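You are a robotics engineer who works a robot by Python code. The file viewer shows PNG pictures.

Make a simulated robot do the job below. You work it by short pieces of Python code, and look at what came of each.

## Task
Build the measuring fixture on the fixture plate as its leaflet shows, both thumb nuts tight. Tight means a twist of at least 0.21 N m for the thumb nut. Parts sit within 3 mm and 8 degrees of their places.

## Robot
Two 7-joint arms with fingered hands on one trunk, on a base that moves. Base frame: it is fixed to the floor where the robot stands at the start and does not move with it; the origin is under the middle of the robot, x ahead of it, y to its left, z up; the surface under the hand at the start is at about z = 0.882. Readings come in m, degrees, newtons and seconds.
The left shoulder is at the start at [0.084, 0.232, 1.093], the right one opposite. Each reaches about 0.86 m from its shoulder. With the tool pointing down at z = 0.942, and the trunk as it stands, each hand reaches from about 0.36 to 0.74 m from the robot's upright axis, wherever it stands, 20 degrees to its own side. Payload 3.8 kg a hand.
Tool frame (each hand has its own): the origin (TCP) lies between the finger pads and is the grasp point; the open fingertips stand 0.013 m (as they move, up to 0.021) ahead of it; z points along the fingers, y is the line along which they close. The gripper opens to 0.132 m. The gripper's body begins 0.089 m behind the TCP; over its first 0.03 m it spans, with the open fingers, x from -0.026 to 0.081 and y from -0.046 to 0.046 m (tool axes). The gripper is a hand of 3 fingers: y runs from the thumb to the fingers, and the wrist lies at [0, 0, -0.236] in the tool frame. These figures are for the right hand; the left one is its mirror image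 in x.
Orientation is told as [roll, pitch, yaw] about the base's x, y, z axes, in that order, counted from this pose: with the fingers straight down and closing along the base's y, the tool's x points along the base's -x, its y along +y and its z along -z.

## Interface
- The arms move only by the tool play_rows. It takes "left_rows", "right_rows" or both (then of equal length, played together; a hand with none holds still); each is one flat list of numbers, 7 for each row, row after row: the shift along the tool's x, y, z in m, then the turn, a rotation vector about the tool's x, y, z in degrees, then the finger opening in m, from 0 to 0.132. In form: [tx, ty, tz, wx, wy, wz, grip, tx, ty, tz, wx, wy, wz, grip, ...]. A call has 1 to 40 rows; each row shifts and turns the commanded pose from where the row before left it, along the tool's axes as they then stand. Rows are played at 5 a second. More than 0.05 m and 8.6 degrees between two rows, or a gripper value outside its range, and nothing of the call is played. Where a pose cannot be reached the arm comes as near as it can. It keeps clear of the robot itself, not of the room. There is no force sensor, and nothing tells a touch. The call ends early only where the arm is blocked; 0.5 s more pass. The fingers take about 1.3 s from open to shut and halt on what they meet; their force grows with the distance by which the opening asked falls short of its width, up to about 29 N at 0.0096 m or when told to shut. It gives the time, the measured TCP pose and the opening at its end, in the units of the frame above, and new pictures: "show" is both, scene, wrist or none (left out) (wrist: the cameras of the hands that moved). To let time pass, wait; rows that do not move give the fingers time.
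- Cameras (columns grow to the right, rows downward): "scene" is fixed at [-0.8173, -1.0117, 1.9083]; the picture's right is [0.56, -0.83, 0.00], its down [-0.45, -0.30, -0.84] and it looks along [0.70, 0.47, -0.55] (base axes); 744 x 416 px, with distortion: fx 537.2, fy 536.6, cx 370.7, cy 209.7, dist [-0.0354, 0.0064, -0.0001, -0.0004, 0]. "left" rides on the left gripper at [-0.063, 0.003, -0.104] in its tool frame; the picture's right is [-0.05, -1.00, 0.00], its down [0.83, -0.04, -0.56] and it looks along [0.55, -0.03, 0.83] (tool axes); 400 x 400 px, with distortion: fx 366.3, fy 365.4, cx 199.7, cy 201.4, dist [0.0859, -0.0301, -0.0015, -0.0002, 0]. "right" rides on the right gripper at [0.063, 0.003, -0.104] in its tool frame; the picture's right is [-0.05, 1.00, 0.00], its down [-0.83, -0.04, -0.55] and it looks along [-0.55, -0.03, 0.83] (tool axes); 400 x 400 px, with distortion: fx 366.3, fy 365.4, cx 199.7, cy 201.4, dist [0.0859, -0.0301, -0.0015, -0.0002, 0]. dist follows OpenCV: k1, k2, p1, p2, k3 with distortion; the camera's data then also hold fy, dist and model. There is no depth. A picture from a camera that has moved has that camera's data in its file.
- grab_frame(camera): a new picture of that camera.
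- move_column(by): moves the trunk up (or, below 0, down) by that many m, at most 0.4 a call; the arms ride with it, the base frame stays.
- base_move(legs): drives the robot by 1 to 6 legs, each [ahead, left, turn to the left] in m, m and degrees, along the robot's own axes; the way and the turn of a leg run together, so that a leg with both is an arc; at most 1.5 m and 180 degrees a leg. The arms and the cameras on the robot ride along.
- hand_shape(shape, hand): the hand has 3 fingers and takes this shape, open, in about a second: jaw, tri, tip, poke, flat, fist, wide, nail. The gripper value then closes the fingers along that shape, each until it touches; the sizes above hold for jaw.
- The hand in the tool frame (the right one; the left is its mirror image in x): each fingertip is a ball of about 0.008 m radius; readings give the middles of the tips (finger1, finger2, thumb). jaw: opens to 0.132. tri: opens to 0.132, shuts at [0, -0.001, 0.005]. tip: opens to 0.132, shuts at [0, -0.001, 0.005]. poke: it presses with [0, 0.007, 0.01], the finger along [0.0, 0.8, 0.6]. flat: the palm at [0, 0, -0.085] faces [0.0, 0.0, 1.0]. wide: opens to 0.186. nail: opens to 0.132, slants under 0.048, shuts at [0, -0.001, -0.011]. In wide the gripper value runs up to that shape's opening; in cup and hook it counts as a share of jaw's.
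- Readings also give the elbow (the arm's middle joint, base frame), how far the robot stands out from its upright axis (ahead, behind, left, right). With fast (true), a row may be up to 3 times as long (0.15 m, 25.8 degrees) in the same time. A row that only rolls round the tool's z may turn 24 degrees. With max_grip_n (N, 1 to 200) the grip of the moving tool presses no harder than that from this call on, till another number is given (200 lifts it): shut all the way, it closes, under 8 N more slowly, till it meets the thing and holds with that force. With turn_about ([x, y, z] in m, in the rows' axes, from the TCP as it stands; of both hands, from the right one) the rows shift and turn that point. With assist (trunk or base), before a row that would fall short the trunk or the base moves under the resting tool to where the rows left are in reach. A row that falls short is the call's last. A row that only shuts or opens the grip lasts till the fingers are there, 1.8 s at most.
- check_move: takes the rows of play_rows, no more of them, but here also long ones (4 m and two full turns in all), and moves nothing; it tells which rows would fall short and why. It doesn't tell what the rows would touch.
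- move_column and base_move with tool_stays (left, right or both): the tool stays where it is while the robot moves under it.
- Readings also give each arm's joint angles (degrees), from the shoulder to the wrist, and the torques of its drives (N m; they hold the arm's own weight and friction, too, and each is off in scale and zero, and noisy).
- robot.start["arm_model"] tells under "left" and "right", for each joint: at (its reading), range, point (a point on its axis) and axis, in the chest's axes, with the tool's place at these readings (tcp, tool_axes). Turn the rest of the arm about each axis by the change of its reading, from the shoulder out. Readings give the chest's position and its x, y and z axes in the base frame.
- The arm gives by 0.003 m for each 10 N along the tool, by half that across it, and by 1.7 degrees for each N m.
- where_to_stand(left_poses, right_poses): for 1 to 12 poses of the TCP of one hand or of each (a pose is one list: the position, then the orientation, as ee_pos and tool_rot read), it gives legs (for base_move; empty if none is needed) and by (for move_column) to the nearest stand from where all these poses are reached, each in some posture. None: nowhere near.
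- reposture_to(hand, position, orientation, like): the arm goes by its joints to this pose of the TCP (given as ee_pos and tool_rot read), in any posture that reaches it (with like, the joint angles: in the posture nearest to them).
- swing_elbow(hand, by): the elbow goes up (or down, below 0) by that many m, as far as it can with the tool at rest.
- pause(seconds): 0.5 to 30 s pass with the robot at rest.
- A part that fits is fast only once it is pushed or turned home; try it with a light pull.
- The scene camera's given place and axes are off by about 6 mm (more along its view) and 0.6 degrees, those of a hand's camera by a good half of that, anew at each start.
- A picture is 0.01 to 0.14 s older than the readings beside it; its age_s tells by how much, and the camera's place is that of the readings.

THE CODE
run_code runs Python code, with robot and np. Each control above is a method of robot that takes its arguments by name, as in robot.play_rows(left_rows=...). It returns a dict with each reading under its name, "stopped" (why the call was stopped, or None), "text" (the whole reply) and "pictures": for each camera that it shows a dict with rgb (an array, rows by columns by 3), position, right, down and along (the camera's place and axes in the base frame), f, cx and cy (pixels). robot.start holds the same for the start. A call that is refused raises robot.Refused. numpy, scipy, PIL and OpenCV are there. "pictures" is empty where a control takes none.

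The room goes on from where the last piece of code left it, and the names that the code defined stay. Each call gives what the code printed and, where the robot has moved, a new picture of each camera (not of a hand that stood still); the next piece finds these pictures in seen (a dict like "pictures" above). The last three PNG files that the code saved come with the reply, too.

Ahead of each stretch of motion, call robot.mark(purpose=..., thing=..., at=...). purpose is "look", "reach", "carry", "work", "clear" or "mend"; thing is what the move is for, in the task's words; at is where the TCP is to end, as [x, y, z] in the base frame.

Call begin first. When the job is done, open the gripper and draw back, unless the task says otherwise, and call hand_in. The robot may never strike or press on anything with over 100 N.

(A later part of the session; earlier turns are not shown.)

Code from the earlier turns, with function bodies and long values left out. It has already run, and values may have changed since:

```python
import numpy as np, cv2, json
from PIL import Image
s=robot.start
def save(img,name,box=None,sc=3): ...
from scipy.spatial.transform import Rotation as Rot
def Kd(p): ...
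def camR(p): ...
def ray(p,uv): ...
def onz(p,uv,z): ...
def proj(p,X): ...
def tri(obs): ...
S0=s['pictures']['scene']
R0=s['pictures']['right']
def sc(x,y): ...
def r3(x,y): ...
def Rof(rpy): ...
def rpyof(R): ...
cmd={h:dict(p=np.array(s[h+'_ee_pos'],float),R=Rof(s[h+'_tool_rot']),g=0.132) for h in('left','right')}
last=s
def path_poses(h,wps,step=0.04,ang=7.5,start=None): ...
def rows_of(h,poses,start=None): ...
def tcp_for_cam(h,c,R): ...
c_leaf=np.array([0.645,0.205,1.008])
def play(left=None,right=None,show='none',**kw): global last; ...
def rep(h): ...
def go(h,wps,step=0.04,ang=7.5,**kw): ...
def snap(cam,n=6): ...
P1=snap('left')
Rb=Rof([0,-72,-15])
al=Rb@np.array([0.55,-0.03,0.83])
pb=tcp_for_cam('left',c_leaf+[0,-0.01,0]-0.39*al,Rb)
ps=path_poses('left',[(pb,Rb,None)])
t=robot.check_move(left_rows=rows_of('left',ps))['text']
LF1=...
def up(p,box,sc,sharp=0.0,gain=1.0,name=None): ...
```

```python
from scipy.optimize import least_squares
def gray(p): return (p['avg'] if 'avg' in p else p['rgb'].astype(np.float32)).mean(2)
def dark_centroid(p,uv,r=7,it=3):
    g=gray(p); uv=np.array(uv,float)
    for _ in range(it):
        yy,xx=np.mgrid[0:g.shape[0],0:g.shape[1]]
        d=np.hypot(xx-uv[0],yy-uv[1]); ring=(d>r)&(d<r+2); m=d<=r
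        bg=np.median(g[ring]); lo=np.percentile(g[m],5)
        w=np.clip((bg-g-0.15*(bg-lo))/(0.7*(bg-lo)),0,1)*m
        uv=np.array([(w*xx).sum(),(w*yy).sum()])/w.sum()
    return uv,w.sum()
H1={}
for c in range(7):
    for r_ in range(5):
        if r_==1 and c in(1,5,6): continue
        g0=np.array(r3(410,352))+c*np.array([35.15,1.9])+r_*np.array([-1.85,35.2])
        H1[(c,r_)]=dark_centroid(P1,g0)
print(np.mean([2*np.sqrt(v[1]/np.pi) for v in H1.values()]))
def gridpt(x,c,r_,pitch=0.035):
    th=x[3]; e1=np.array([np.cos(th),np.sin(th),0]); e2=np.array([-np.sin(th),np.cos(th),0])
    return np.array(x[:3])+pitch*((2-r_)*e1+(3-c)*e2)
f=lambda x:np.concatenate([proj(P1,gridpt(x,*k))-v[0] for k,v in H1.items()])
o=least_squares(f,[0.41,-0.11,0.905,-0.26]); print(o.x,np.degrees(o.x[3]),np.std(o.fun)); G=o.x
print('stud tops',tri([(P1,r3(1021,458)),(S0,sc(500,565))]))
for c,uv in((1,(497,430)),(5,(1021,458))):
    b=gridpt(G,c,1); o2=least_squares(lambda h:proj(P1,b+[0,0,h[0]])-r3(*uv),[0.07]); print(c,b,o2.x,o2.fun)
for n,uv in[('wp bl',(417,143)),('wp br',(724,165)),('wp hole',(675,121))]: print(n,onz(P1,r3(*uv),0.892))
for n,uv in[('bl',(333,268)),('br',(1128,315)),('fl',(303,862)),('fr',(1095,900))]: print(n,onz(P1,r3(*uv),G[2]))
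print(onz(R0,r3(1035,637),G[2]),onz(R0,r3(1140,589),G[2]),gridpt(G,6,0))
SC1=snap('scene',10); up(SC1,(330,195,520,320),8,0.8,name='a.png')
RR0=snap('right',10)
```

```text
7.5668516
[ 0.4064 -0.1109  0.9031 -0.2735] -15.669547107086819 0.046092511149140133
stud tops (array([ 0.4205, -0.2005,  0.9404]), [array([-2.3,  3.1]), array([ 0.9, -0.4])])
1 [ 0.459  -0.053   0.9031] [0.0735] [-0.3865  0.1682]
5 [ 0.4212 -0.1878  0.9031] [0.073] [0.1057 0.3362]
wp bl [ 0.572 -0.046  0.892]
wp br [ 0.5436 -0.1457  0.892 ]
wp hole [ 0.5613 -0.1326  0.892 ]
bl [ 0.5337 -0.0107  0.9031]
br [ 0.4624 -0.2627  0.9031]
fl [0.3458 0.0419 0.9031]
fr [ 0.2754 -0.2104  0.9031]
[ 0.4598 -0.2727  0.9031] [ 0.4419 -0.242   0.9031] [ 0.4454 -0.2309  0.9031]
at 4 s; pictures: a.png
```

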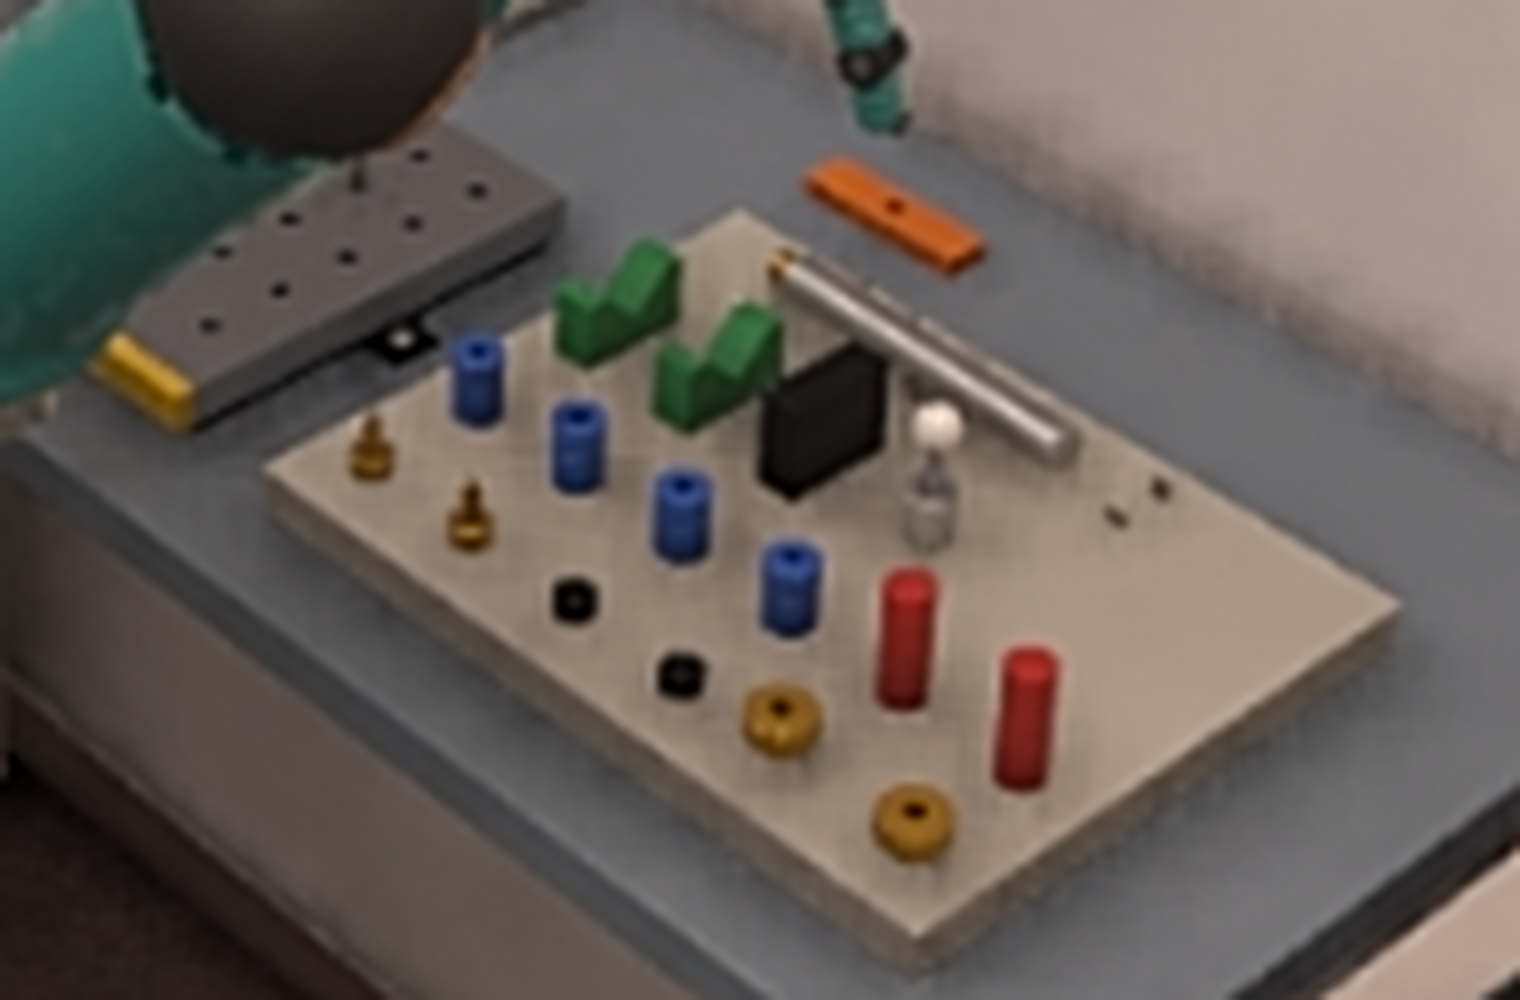

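```python
AM=s['arm_model']
def chest(r): return np.array(r['chest position']),np.array(r['chest axes']).T
def fk(h,q,ch,allp=False):
    m=AM[h]; R=np.eye(3); t=np.zeros(3); pts=[]
    for i in range(7):
        a=np.array(m['axis'][i]); a=a/np.linalg.norm(a); p=np.array(m['point'][i])
        pts.append(R@p+t)
        Ri=Rot.from_rotvec(a*np.radians(q[i]-m['at'][i])).as_matrix()
        t=t+R@(p-Ri@p); R=R@Ri
    P=ch[0]+ch[1]@(R@np.array(m['tcp'])+t); RR=ch[1]@R@np.array(m['tool_axes']).T
    if allp: return P,RR,[ch[0]+ch[1]@x for x in pts]
    return P,RR
P,RR=fk('left',last['left_joint angles'],chest(last)); print(P,rpyof(RR),last['left_ee_pos'],last['left_tool_rot'])
TH=G[3]; E1=np.array([np.cos(TH),np.sin(TH),0]); E2=np.array([-np.sin(TH),np.cos(TH),0]); YB=np.degrees(TH)
pts={'blue1':[0.319,-0.319,0.925],'blue4':[0.279,-0.474,0.925],'pin1':[0.265,-0.305,0.905],'nut2':[0.2,-0.55,0.915],'shaft':[0.43,-0.43,0.91],'strapR':[0.56,-0.38,0.89],'wp':[0.6,-0.11,0.9],'strapL':[0.43,0.19,0.89],
 'h20':gridpt(G,2,0)+[0,0,.025],'h22':gridpt(G,2,2)+[0,0,.025],'h01':gridpt(G,0,1)+[0,0,.04],'h04':gridpt(G,0,3.5)+[0,0,.025],'h24':gridpt(G,2,3.5)+[0,0,.02],'h64':gridpt(G,6,4)+[0,0,.025],'stL':gridpt(G,1,1)+[0,0,.07],'stR':gridpt(G,5,1)+[0,0,.07]}
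for n,p in pts.items():
    out=[]
    for dy in(-90,-45,0,45,90,135):
        R=Rof([0,0,YB+dy]); p=np.array(p)
        t=robot.check_move(right_rows=rows_of('right',path_poses('right',[(p+[0,0,0.1],R,None,1),(p,R,None,1)])))['text']
        out.append('ok' if t.startswith('every') else t.split('(row')[1][:60].split('(1 is')[0]+t.split('short by')[1][:8] if 'short by' in t else t[:80])
    print(n,out)
```

```text
[0.4921 0.2456 1.2179] [ -0.9274 -72.0012 -14.1105] [0.4922, 0.2451, 1.2188] [-0.9, -72.0, -14.1]
blue1 [' 1: joint 2, 7 at its end  0.054 m', ' 1: joint 2, 7 at its end  0.009 m', 'ok', 'ok', 'ok', 'ok']
blue4 [' 1: joint 2, 7 at its end  0.029 m', 'ok', 'ok', 'ok', 'ok', 'ok']
pin1 [' 1: joint 2, 7 at its end  0.068 m', ' 1: joint 2, 7 at its end  0.021 m', ' 2: joint 2, 4 at its end  0.079 m', ' 2: joint 2, 4 at its end  0.079 m', ' 2: joint 2, 4 at its end  0.079 m', ' 2: joint 2, 4 at its end  0.078 m']
nut2 [' 1: joint 2, 7 at its end  0.048 m', ' 1: joint 2, 6 at its end  0.023 m', ' 1: joint 2, 6 at its end  0.023 m', ' 1: joint 2, 6 at its end  0.023 m', ' 1: joint 2, 6 at its end  0.022 m', ' 1: joint 2, 6 at its end  0.023 m']
shaft [' 1: joint 2, 7 at its end  0.043 m', 'ok', 'ok', 'ok', 'ok', 'ok']
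strapR [' 1: joint 2, 7 at its end  0.085 m', 'ok', 'ok', 'ok', 'ok', 'ok']
wp [' 1: joint 2, 7 at its end  0.229 m', ' 1: joint 2, 7 at its end  0.155 m', ' 1: joint 2 at its end  0.142 m', ' 1: joint 2 at its end  0.142 m', ' 1: joint 2 at its end  0.142 m', ' 1: joint 2 at its end  0.144 m']
strapL [' 1: joint 2, 7 at its end  0.412 m', ' 1: joint 2, 7 at its end  0.365 m', ' 1: the arm would meet the other arm; short by 0.045 m and 1 0.045 m', ' 1: the arm would meet the other arm; short by 0.045 m and 2 0.045 m', ' 1: the arm would meet the other arm; short by 0.045 m and 5 0.045 m', ' 1: the arm would meet the other arm; short by 0.046 m and 9 0.046 m']
h20 [' 1: joint 2, 7 at its end  0.202 m', ' 1: joint 2, 7 at its end  0.135 m', ' 1: joint 2 at its end  0.077 m', ' 1: joint 2 at its end  0.077 m', ' 1: joint 2 at its end  0.078 m', ' 1: joint 2 at its end  0.078 m']
h22 [' 1: joint 2, 7 at its end  0.201 m', ' 1: joint 2, 7 at its end  0.141 m', 'ok', 'ok', 'ok', 'ok']
h01 [' 1: joint 2, 7 at its end  0.249 m', ' 1: joint 2, 7 at its end  0.19 m ', ' 1: joint 2 at its end  0.139 m', ' 1: joint 2 at its end  0.139 m', ' 1: joint 2 at its end  0.139 m', ' 1: joint 2 at its end  0.139 m']
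h04 [' 1: joint 2, 7 at its end  0.256 m', ' 1: joint 2, 7 at its end  0.201 m', ' 1: joint 2, 7 at its end  0.131 m', 'ok', 'ok', 'ok']
h24 [' 1: joint 2, 7 at its end  0.207 m', ' 1: joint 2, 7 at its end  0.15 m ', ' 1: joint 2, 7 at its end  0.065 m', 'ok', 'ok', 'ok']
h64 [' 1: joint 2, 7 at its end  0.118 m', ' 1: joint 2, 7 at its end  0.065 m', 'ok', 'ok', 'ok', 'ok']
stL [' 1: joint 2, 7 at its end  0.221 m', ' 1: joint 2, 7 at its end  0.16 m ', ' 1: joint 2 at its end  0.106 m', ' 1: joint 2 at its end  0.106 m', ' 1: joint 2 at its end  0.107 m', ' 1: joint 2 at its end  0.108 m']
stR [' 1: joint 2, 7 at its end  0.126 m', ' 1: joint 2, 7 at its end  0.065 m', 'ok', 'ok', 'ok', 'ok']
at 4 s; pictures: scene
```

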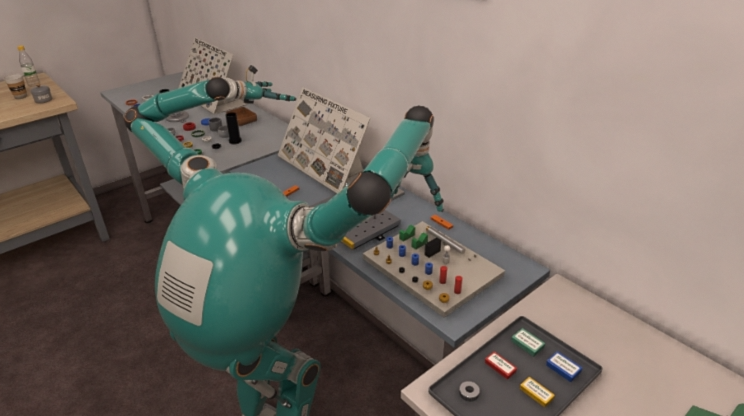

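```python
LIM={h:np.array(AM[h]['range'],float) for h in AM}
_A={h:[np.array(a)/np.linalg.norm(a) for a in AM[h]['axis']] for h in AM}; _P={h:np.array(AM[h]['point']) for h in AM}
def rodr(a,t):
    K=np.array([[0,-a[2],a[1]],[a[2],0,-a[0]],[-a[1],a[0],0]]); return np.eye(3)+np.sin(t)*K+(1-np.cos(t))*K@K
def fkj(h,q,ch):
    m=AM[h]; R=np.eye(3); t=np.zeros(3); pts=[];ax=[]
    for i in range(7):
        a=_A[h][i]; p=_P[h][i]
        pts.append(ch[0]+ch[1]@(R@p+t)); ax.append(ch[1]@R@a)
        Ri=rodr(a,np.radians(q[i]-m['at'][i])); t=t+R@(p-Ri@p); R=R@Ri
    P=ch[0]+ch[1]@(R@np.array(m['tcp'])+t); RR=ch[1]@R@np.array(m['tool_axes']).T
    J=np.array([np.r_[np.cross(a,P-p),a] for a,p in zip(ax,pts)]).T
    return P,RR,J,pts
def ik(h,p,R,q0,ch,it=80,center=0.3,free7=False):
    q=np.array(q0,float); L=LIM[h]
    for k in range(it):
        P,RR,J,pts=fkj(h,q,ch)
        e=np.r_[p-P,cv2.Rodrigues(R@RR.T)[0].ravel()]
        Jp=J.T@np.linalg.inv(J@J.T+1e-5*np.eye(6))
        dq=np.degrees(Jp@e)
        m1=q-L[:,0]; m2=L[:,1]-q
        g=40*(np.exp(-np.maximum(m1,-10)/12)-np.exp(-np.maximum(m2,-10)/12))
        if free7: g[6]=0
        dq=dq+(np.eye(7)-Jp@J)@g*center*(1 if k<it-6 else 0)
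        n=np.abs(dq).max()
        if n>15: dq*=15/n
        q=q+dq
        q=(q+180)%360-180
    P,RR,J,pts=fkj(h,q,ch)
    mg=np.minimum(q-L[:,0],L[:,1]-q)
    return q,np.linalg.norm(p-P),(mg[:6].min() if free7 else mg.min()),pts[3]
CH=chest(last)
rng=np.random.default_rng(0)
for n in ['blue1','pin1','nut2','wp','h20','h04']:
    sols=[]
    for k in range(14):
        q0=rng.uniform(LIM['right'][:,0],LIM['right'][:,1])
        q,e,mg,el=ik('right',np.array(pts[n]),Rof([0,0,YB]),q0,CH,free7=True)
        if e<1e-3 and mg>-3 and not any(np.abs(q-x[0]).max()<25 for x in sols): sols.append((q,mg,el))
    print(n)
    for q,mg,el in sols: print('   ',np.round(q),round(mg,1),np.round(el,2))
poses=[list(map(float,np.array(pts[n])+[0,0,dz]))+[0,0,float(YB)] for n in ['blue1','pin1','nut2','wp','h01','h04'] for dz in(0,0.12)]
print(robot.where_to_stand(right_poses=poses)['text'])
```

```text
blue1
    [ 150.  -14.  112.  142. -109.  -82. -168.] 2.1 [ 0.31 -0.02  1.2 ]
    [-21. 107.  62. 135. -70.  89. 160.] 8.7 [ 0.12 -0.55  1.16]
    [  9. 105.  35. 137. -69.  92. 162.] 7.4 [ 0.13 -0.55  1.14]
    [ 72. 117. -33. 140. 114. -81. -23.] 3.5 [ 0.11 -0.53  1.2 ]
pin1
nut2
    [-47.  66.  82. 122. -81. 100. 108.] 15.2 [-0.09 -0.53  1.1 ]
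    [132.  39.  98. 124.  74.  82. -28.] 19.7 [ 0.38 -0.32  1.19]
    [ 131.   39.   97.  124. -106.  -82.  152.] 19.7 [ 0.38 -0.32  1.18]
wp
    [121.  49. -83.  75. -79.  88. 158.] 26.5 [ 0.39 -0.33  1.14]
    [144. -17. 125.  74.  77.  86.  81.] 5.6 [ 0.32 -0.01  1.15]
    [129.  49. -97.  75. 110. -81. -24.] 33.8 [ 0.39 -0.32  1.17]
h20
    [126.  59. -83. 105. 106. -87.  -2.] 28.4 [ 0.37 -0.37  1.17]
    [137.  59. -98. 105. -68.  78. 175.] 32.8 [ 0.35 -0.36  1.22]
h04
    [131.  45. -81. 114. 107. -84.  22.] 29.9 [ 0.39 -0.29  1.19]
    [ 132.   45.  -82.  114.  -72.   83. -158.] 29.9 [ 0.39 -0.29  1.19]
legs: [[0.075, 0.075, 0.0]]
by: 0.1
at 4 s; pictures: scene
```

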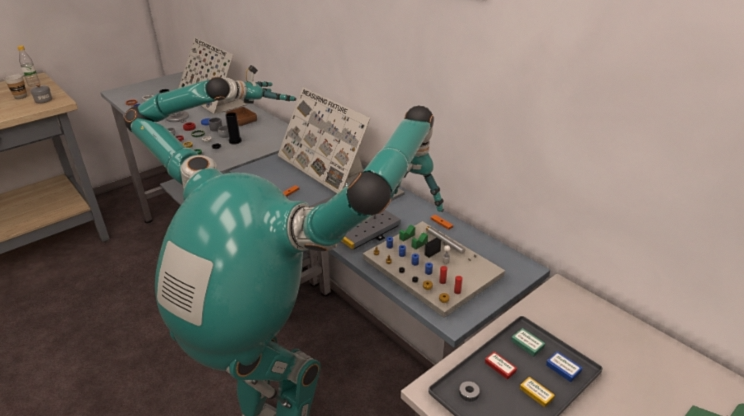

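```python
def B(e1,e2,z): return e1*E1+e2*E2+np.array([0,0,z])
def toB(p): return np.array([p[0]*E1[0]+p[1]*E1[1],p[0]*E2[0]+p[1]*E2[1],p[2]])
for n,p in pts.items(): print(n,np.round(toB(p),3),end='; ')
print()
def chest_at(b1,b2,hd,dz=0):
    Rz=Rot.from_euler('z',hd,degrees=True).as_matrix()
    return B(b1,b2,dz)+Rz@CH[0],Rz@CH[1]
T={'pin1':B(.335,-.222,.905),'nut2':B(.335,-.487,.915),'nut2h':B(.335,-.487,1.0),'pin1h':B(.335,-.222,1.0),'post2':B(.395,-.487,.94),'strapR':B(.64,-.22,.89),'wp':B(.61,.06,.905),'wph':B(.6,.06,1.0),'h01':gridpt(G,0,1)+[0,0,.04],'h04':gridpt(G,0,3.5)+[0,0,.025],'stLh':gridpt(G,1,1)+[0,0,.11],'h64':gridpt(G,6,4)+[0,0,.025]}
import time; t0=time.time()
res=[]
for hd in(0,-15.7,-30):
  for b1 in(0.0,-0.04,-0.08):
    for b2 in(-0.12,-0.05,0.02):
        ch=chest_at(b1,b2,hd); row=[]
        for n,p in T.items():
            q,e,mg,el=ik('right',p,Rof([0,0,YB+90]),[120,55,-75,110,-70,85,70],ch,it=30,free7=True)
            row.append(round(mg) if e<1e-3 else -99)
        print(hd,b1,b2,row,min(row))
print(time.time()-t0)
```

```text
blue1 [ 0.393 -0.221  0.925]; blue4 [ 0.397 -0.381  0.925]; pin1 [ 0.338 -0.222  0.905]; nut2 [ 0.341 -0.476  0.915]; shaft [ 0.53  -0.298  0.91 ]; strapR [ 0.642 -0.215  0.89 ]; wp [0.607 0.056 0.9  ]; strapL [0.363 0.299 0.89 ]; h20 [0.491 0.038 0.928]; h22 [0.421 0.038 0.928]; h01 [0.456 0.108 0.943]; h04 [0.369 0.108 0.928]; h24 [0.369 0.038 0.923]; h64 [ 0.351 -0.102  0.928]; stL [0.456 0.073 0.973]; stR [ 0.456 -0.067  0.973]; 
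0 0.0 -0.12 [-6, -2, 0, 2, 9, 29, 25, 17, 28, 31, 23, 12] -6
0 0.0 -0.05 [-10, -8, -5, -1, 4, 29, 28, 21, 29, 32, 24, 3] -10
0 0.0 0.02 [-10, -8, -7, 0, 2, 29, 29, 21, 29, 26, 23, -3] -10
0 -0.04 -0.12 [1, 5, 7, 8, 16, 28, -99, -99, 26, 30, 22, 18] -99
0 -0.04 -0.05 [-2, 0, 1, 5, 11, 28, 26, 18, 28, 31, 23, 10] -2
0 -0.04 0.02 [-2, -1, 0, 6, 9, 28, 27, 20, 28, 31, 23, 4] -2
0 -0.08 -0.12 [9, 12, 13, 15, 22, 26, -99, -99, 24, 29, 20, 25] -99
0 -0.08 -0.05 [5, 8, 8, 12, 18, 27, -99, -99, 27, 30, 22, 17] -99
0 -0.08 0.02 [6, 6, 6, 13, 16, 26, 25, 17, 27, 31, 22, 12] 6
-15.7 0.0 -0.12 [7, 8, 15, 14, 21, 28, -99, -99, 23, 28, 20, 26] -99
-15.7 0.0 -0.05 [2, 16, 18, 10, 26, 28, -99, -99, 27, 31, 23, 17] -99
-15.7 0.0 0.02 [1, 18, 18, 8, 27, 28, 26, 18, 29, 32, 24, 10] 1
-15.7 -0.04 -0.12 [15, 16, 16, 21, 24, 25, -99, -99, 11, 27, 17, 32] -99
-15.7 -0.04 -0.05 [10, 23, 16, 17, 25, 26, -99, -99, 26, 30, 21, 24] -99
-15.7 -0.04 0.02 [9, 25, 17, 16, 25, 26, -99, -99, 28, 31, 23, 17] -99
-15.7 -0.08 -0.12 [23, 24, 15, 24, 24, -99, -99, -99, -99, 24, -99, 31] -99
-15.7 -0.08 -0.05 [19, 30, 15, 22, 24, -99, -99, -99, 23, 29, 19, 30] -99
-15.7 -0.08 0.02 [17, 30, 15, 19, 23, -99, -99, -99, 26, 30, 21, 26] -99
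-30 0.0 -0.12 [20, 18, 18, 26, 25, -99, -99, -99, -99, 10, -99, 32] -99
-30 0.0 -0.05 [15, 25, 16, 21, 24, 23, -99, -99, 18, 25, 20, 30] -99
-30 0.0 0.02 [13, 28, 15, 20, 23, 24, -99, -99, 27, 31, 22, 23] -99
-30 -0.04 -0.12 [28, 27, 18, 26, 25, -99, -99, -99, -99, 4, -99, 31] -99
-30 -0.04 -0.05 [24, 27, 16, 24, 24, -99, -99, -99, -99, 23, 15, 31] -99
-30 -0.04 0.02 [22, 27, 15, 22, 23, -99, -99, -99, 25, 30, 20, 31] -99
-30 -0.08 -0.12 [32, 27, 19, 25, 25, -99, -99, -99, -99, -99, -99, 30] -99
-30 -0.08 -0.05 [31, 27, 17, 24, 24, -99, -99, -99, -99, 19, -99, 30] -99
-30 -0.08 0.02 [30, 26, 16, 22, 22, -99, -99, -99, 19, 28, 16, 30] -99
3.5369038581848145
at 4 s; pictures: none, as the robot has not moved
```

```python
def sync(h):
    cmd[h]['p']=np.array(last[h+'_ee_pos'],float); cmd[h]['R']=Rof(last[h+'_tool_rot'])
robot.mark(purpose='reach',thing='stand square to the fixture plate and parts tray',at=[0.137,-0.477,1.108])
last=robot.base_move(legs=[[-0.038,-0.002,-15.5]]); print(last['text'])
sync('left');sync('right'); CH=chest(last)
print(toB(cmd['left']['p']),toB(cmd['right']['p']),toB(CH[0]))
for n,p in [('hover',B(.39,-.222,1.03))]:
    q,e,mg,el=ik('right',p,Rof([0,0,YB+90]),[120,55,-75,110,-70,85,70],CH); print(q,e,mg,el)
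```

```text
time_s: 5.4
left_ee_pos: [0.5021, 0.1072, 1.2179]
left_tool_rot: [0.2, -72.2, -30.8]
left_opening: 0.1317
left_shape: jaw
left_fingertips: [[-0.0129, 0.0734, 0.0046], [0.0121, 0.0742, 0.0043], [-0.0001, -0.0748, 0.0034]]
left_joint angles: [121.7, 112.4, -50.5, 136.1, -101.0, 57.4, -34.3]
left_joint torques: [2.65, 2.23, 4.13, -3.34, -0.85, -0.39, -0.15]
left_elbow: [0.2243, 0.4883, 1.1872]
right_ee_pos: [0.1352, -0.4736, 1.109]
right_tool_rot: [0.0, 0.0, -15.7]
right_opening: 0.1321
right_shape: jaw
right_fingertips: [[0.0122, 0.0738, 0.0051], [-0.0121, 0.0736, 0.0051], [0.0005, -0.0755, 0.004]]
right_joint angles: [69.3, 146.8, -26.6, 113.3, -39.6, 95.7, 102.2]
right_joint torques: [1.01, 6.71, 4.26, -4.64, 0.04, 0.15, 0.05]
right_elbow: [-0.1613, -0.4383, 1.292]
trunk travel left (down, up): [-0.374, 0.107]
robot x, y, heading: [-0.0373, 0.0023, -15.6]
stands out: [0.53, 0.28, 0.61, 0.53]
chest position: [0.0013, -0.0079, 1.0726]
chest axes: [[0.8593, -0.2398, -0.4517], [0.2687, 0.9632, -0.0001], [0.4351, -0.1213, 0.8921]]
[0.4545 0.2388 1.2179] [ 0.2581 -0.4195  1.109 ] [ 0.0034 -0.0073  1.0726]
[139.4116  82.7382 -84.873  114.6122 -61.6275  95.9846  62.5852] 2.830524433501838e-16 19.015425690422944 [ 0.0954 -0.5164  1.2214]
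at 5 s; pictures: scene, right, left
```

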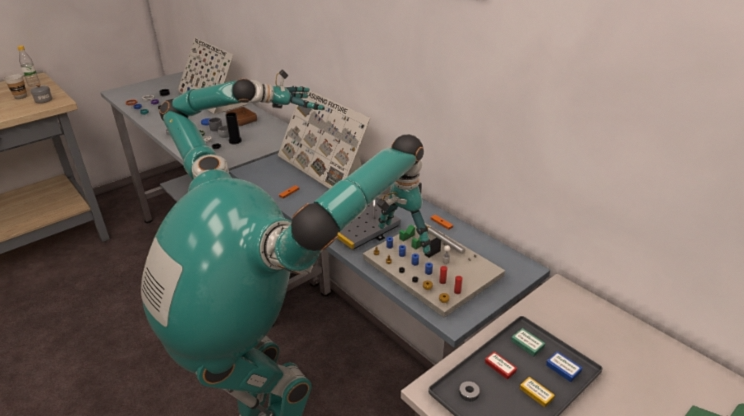

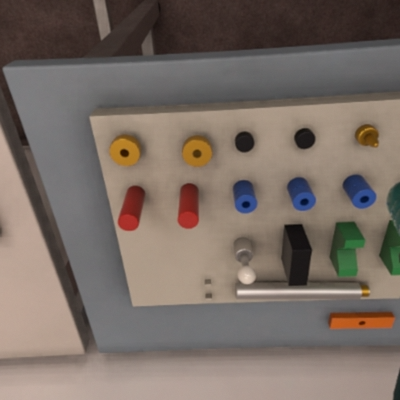

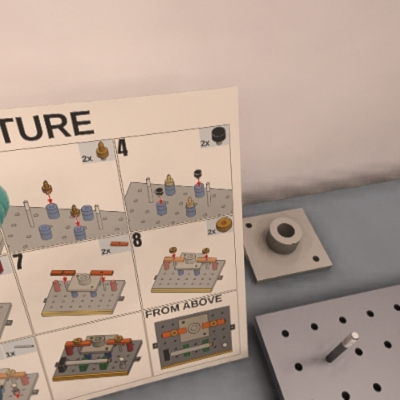

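```python
VIEWS=[]
def view(cam,n=6,tag=''):
    p=snap(cam,n); p['cam']=cam; p['tag']=tag
    if cam!='scene':
        r=robot.grab_frame(camera=cam)
        p['ee']=np.array(r.get(cam+'_ee_pos',last[cam+'_ee_pos'])); p['rot']=np.array(r.get(cam+'_tool_rot',last[cam+'_tool_rot'])); p['tips']=np.array(r.get(cam+'_fingertips',last[cam+'_fingertips'])); p['q']=r.get(cam+'_joint angles',last[cam+'_joint angles']); p['cmd']=dict(cmd[cam])
    VIEWS.append(p); return p
R1=view('right',10,'tray far'); L2=view('left',10,'leaf2')
print(robot.grab_frame(camera='right').keys())
for p in(R0,R1): 
    Rt=Rof(s['right_tool_rot'] if p is R0 else p['rot']); ee=np.array(s['right_ee_pos']) if p is R0 else p['ee']
    print(Rt.T@(p['position']-ee),'\n',Rt.T@camR(p))
up(R1,(80,90,400,340),5,0.5,name='a.png'); up(L2,(130,190,400,400),5,0.5,name='b.png')
Rl=Rof([0,-55,YB]); pl=B(0.489,0.205,1.0)
Rr=Rot.from_rotvec(E1*np.radians(-20)).as_matrix()@Rof([0,0,YB+90]); pr=B(0.40,0.21,1.0); print(Rr[:,2]@E2)
print(robot.check_move(left_rows=rows_of('left',path_poses('left',[(pl,Rl,None),(pr,Rr,None)])))['text'])
print(robot.check_move(right_rows=rows_of('right',path_poses('right',[(B(.39,-.222,1.03),Rof([0,0,YB+90]),None),(gridpt(G,2,0)+[0,0,.1],None,None),(gridpt(G,2,0)+[0,0,.02],None,None)])))['text'])
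```

```text
dict_keys(['stopped', 'text', 'taken', 'pictures'])
[ 0.0631  0.0026 -0.1055] 
 [[-0.0527 -0.8303 -0.5548]
 [ 0.9986 -0.0448 -0.0278]
 [-0.0017 -0.5554  0.8315]]
[ 0.064   0.0029 -0.1039] 
 [[-0.0503 -0.8294 -0.5564]
 [ 0.9987 -0.0422 -0.0274]
 [-0.0007 -0.5571  0.8304]]
-0.34202014332566866
every row is in reach
left fingertips at the last pose, as now bent (base frame): [[0.372, 0.123, 0.992], [0.366, 0.102, 1.0], [0.513, 0.072, 0.997]]
every row is in reach
right fingertips at the last pose, as now bent (base frame): [[0.407, -0.087, 0.918], [0.414, -0.064, 0.918], [0.554, -0.115, 0.919]]
at 5 s; pictures: scene, a.png, b.png
```

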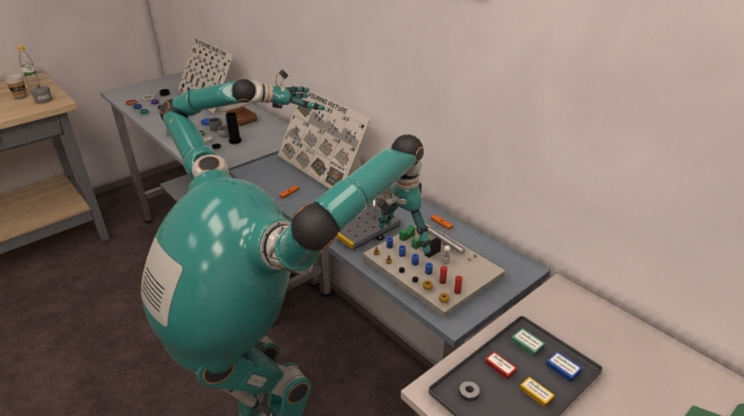

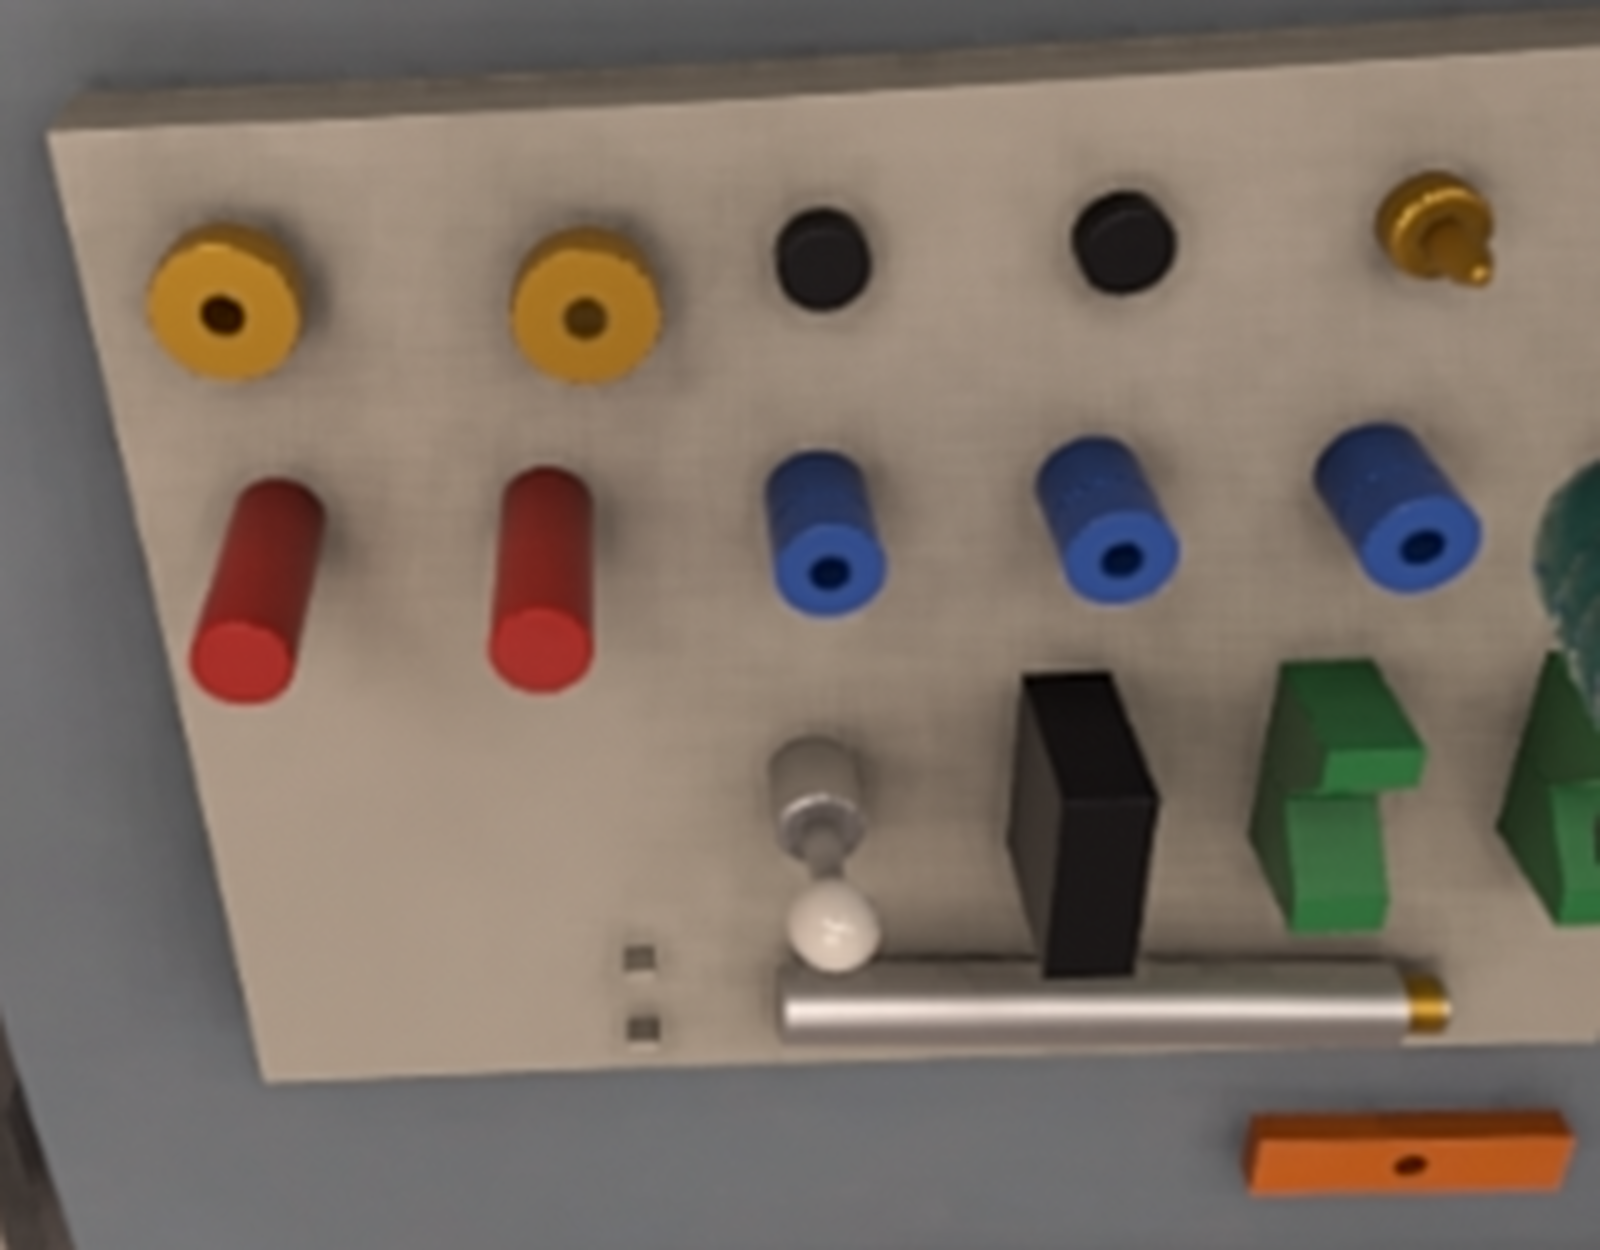

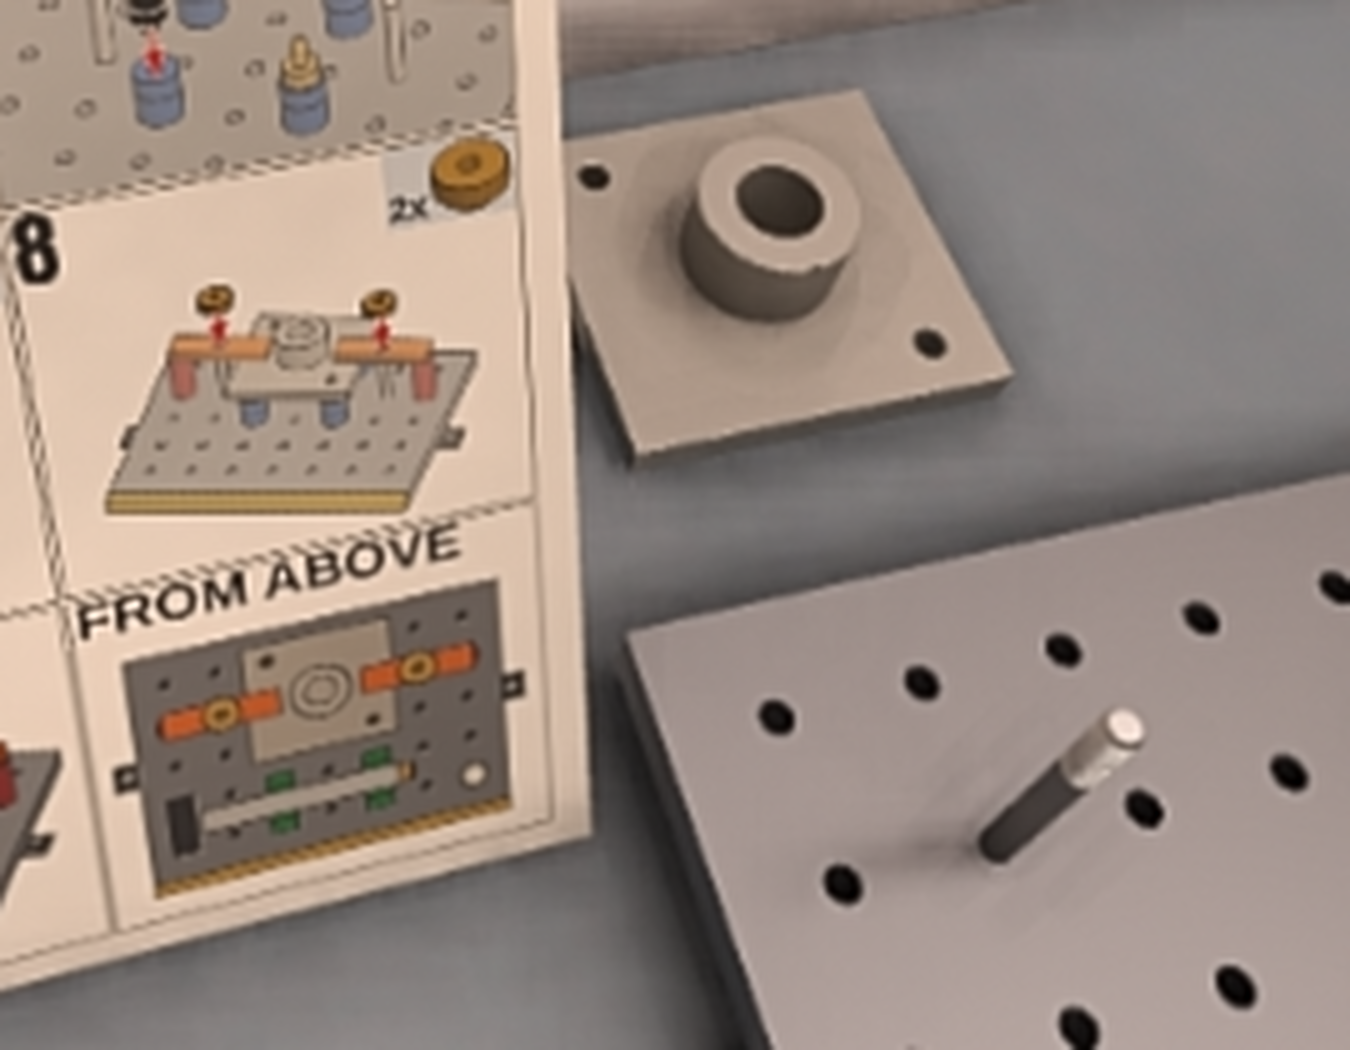

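```python
RA=Rof([0,0,YB+90])
def chk(h,wps,start=None):
    ps=path_poses(h,[tuple(w)+(1,) if len(w)==3 else w for w in wps])
    return robot.check_move(**{h+'_rows':rows_of(h,ps)})['text'].split('\n')[0]
hv=B(.39,-.222,1.0)
for n,p in T.items():
    print(n,chk('right',[(hv,RA,None),(B(.39,-.222,.925),RA,None),(hv,RA,None),(np.r_[p[:2],1.0],RA,None),(p,RA,None),(np.r_[p[:2],1.0],RA,None),(hv,RA,None)]))
for n,a,b in [('blue4',r3(343,115),(80+829/5,90+572/5)),('blue3',r3(568,170),(80+1121/5,90+559/5)),('blue2',r3(778,220),(80+1421/5,90+546/5)),('red1',r3(66,66),(80+541/5,90+650/5)),('ball',r3(303,427),(80+833/5,90+926/5)),('strap',r3(717,795),(80+1409/5,90+1165/5))]:
    X,e=tri([(R0,a),(R1,np.array(b)-0.4)]); print(n,toB(X),e)
```

```text
pin1 every row is in reach
nut2 every row is in reach
nut2h every row is in reach
pin1h every row is in reach
post2 every row is in reach
strapR every row is in reach
wp right hand would fall short: row 4, 5, 6 (row 4: the arm is stretched; short by 0.032 m and 0.0 degrees; another posture of the arm reaches the last pose; with assist the robot looks for a place from which the rows are in reach)
wph right hand would fall short: row 4, 5, 6 (row 4: the arm is stretched; short by 0.022 m and 0.0 degrees; another posture of the arm reaches the last pose; with assist the robot looks for a place from which the rows are in reach)
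h01 every row is in reach
h04 every row is in reach
stLh every row is in reach
h64 every row is in reach
blue4 [ 0.3988 -0.3823  0.9159] [array([ 0.6, -0.2]), array([-0.4,  0.3])]
blue3 [ 0.3988 -0.3257  0.9155] [array([ 0.4, -0.1]), array([-0.3,  0.2])]
blue2 [ 0.399  -0.2694  0.9152] [array([ 0.5, -0.2]), array([-0.4,  0.2])]
red1 [ 0.3983 -0.4382  0.9385] [array([ 0.7, -0.3]), array([-0.4,  0.3])]
ball [ 0.4739 -0.3825  0.9375] [array([ 0.7, -0.3]), array([-0.5,  0.4])]
strap [ 0.6377 -0.2131  0.8738] [array([ 0.4, -0.2]), array([-0.4,  0.2])]
at 5 s; pictures: scene
```

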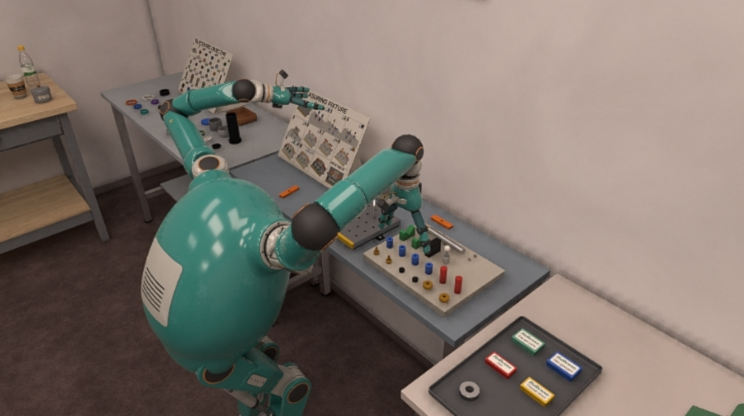

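```python
Rm=Rof([0,0,YB+50]); pm=B(.34,-.30,1.06)
robot.mark(purpose='reach',thing='first blue standoff (left hand: reads the leaflet top view)',at=list(map(float,pm)))
Rl=Rof([0,-55,YB]); pl=B(0.485,0.205,1.005)
pL=path_poses('left',[(pl,Rl,0.132)]); pR=path_poses('right',[(pm,Rm,0.09,max(7,len(pL)))])
print(len(pL),len(pR),robot.check_move(left_rows=rows_of('left',pL+[pL[-1]]*(len(pR)-len(pL))),right_rows=rows_of('right',pR))['text'])
r=play(left=pL,right=pR)
R2=view('right',8,'mid'); L3=view('left',10,'leaf close')
print(r['right_fingertips'])
up(R2,(0,0,400,400),3,0.3,name='a.png'); up(L3,(0,0,400,400),4,0.5,name='b.png')
```

```text
6 7 every row is in reach
left fingertips at the last pose, as now bent (base frame): [[0.552, 0.135, 1.013], [0.539, 0.138, 0.993], [0.504, -0.007, 1.003]]
right fingertips at the last pose, as now bent (base frame): [[0.193, -0.326, 1.055], [0.213, -0.313, 1.055], [0.287, -0.442, 1.056]]
left t 7.3 pos [0.52, 0.0659, 1.0053] rot [-0.3, -55.0, -15.4] err mm [-2.3 -0.5  0.3] deg [-0.2  0.   0. ] open 0.1317 
   q [87.4, 80.5, -38.7, 143.0, -130.1, 91.5, -10.6] tq [7.95, 7.08, 5.16, -0.46, -0.92, 0.07, -0.16]
right t 7.3 pos [0.2451, -0.3795, 1.0598] rot [-0.1, 0.2, 34.5] err mm [-1.2  1.2 -0.2] deg [-0.2  0.1  0.2] open 0.0962 
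   q [27.7, 135.8, 19.8, 113.4, -43.0, 86.9, 78.1] tq [6.0, 7.53, 4.13, -4.11, 0.0, -0.01, -0.03]
[[0.0124, 0.0539, 0.0044], [-0.0122, 0.0538, 0.0047], [0.0002, -0.0562, 0.0042]]
at 7 s; pictures: scene, right, left, a.png, b.png
```

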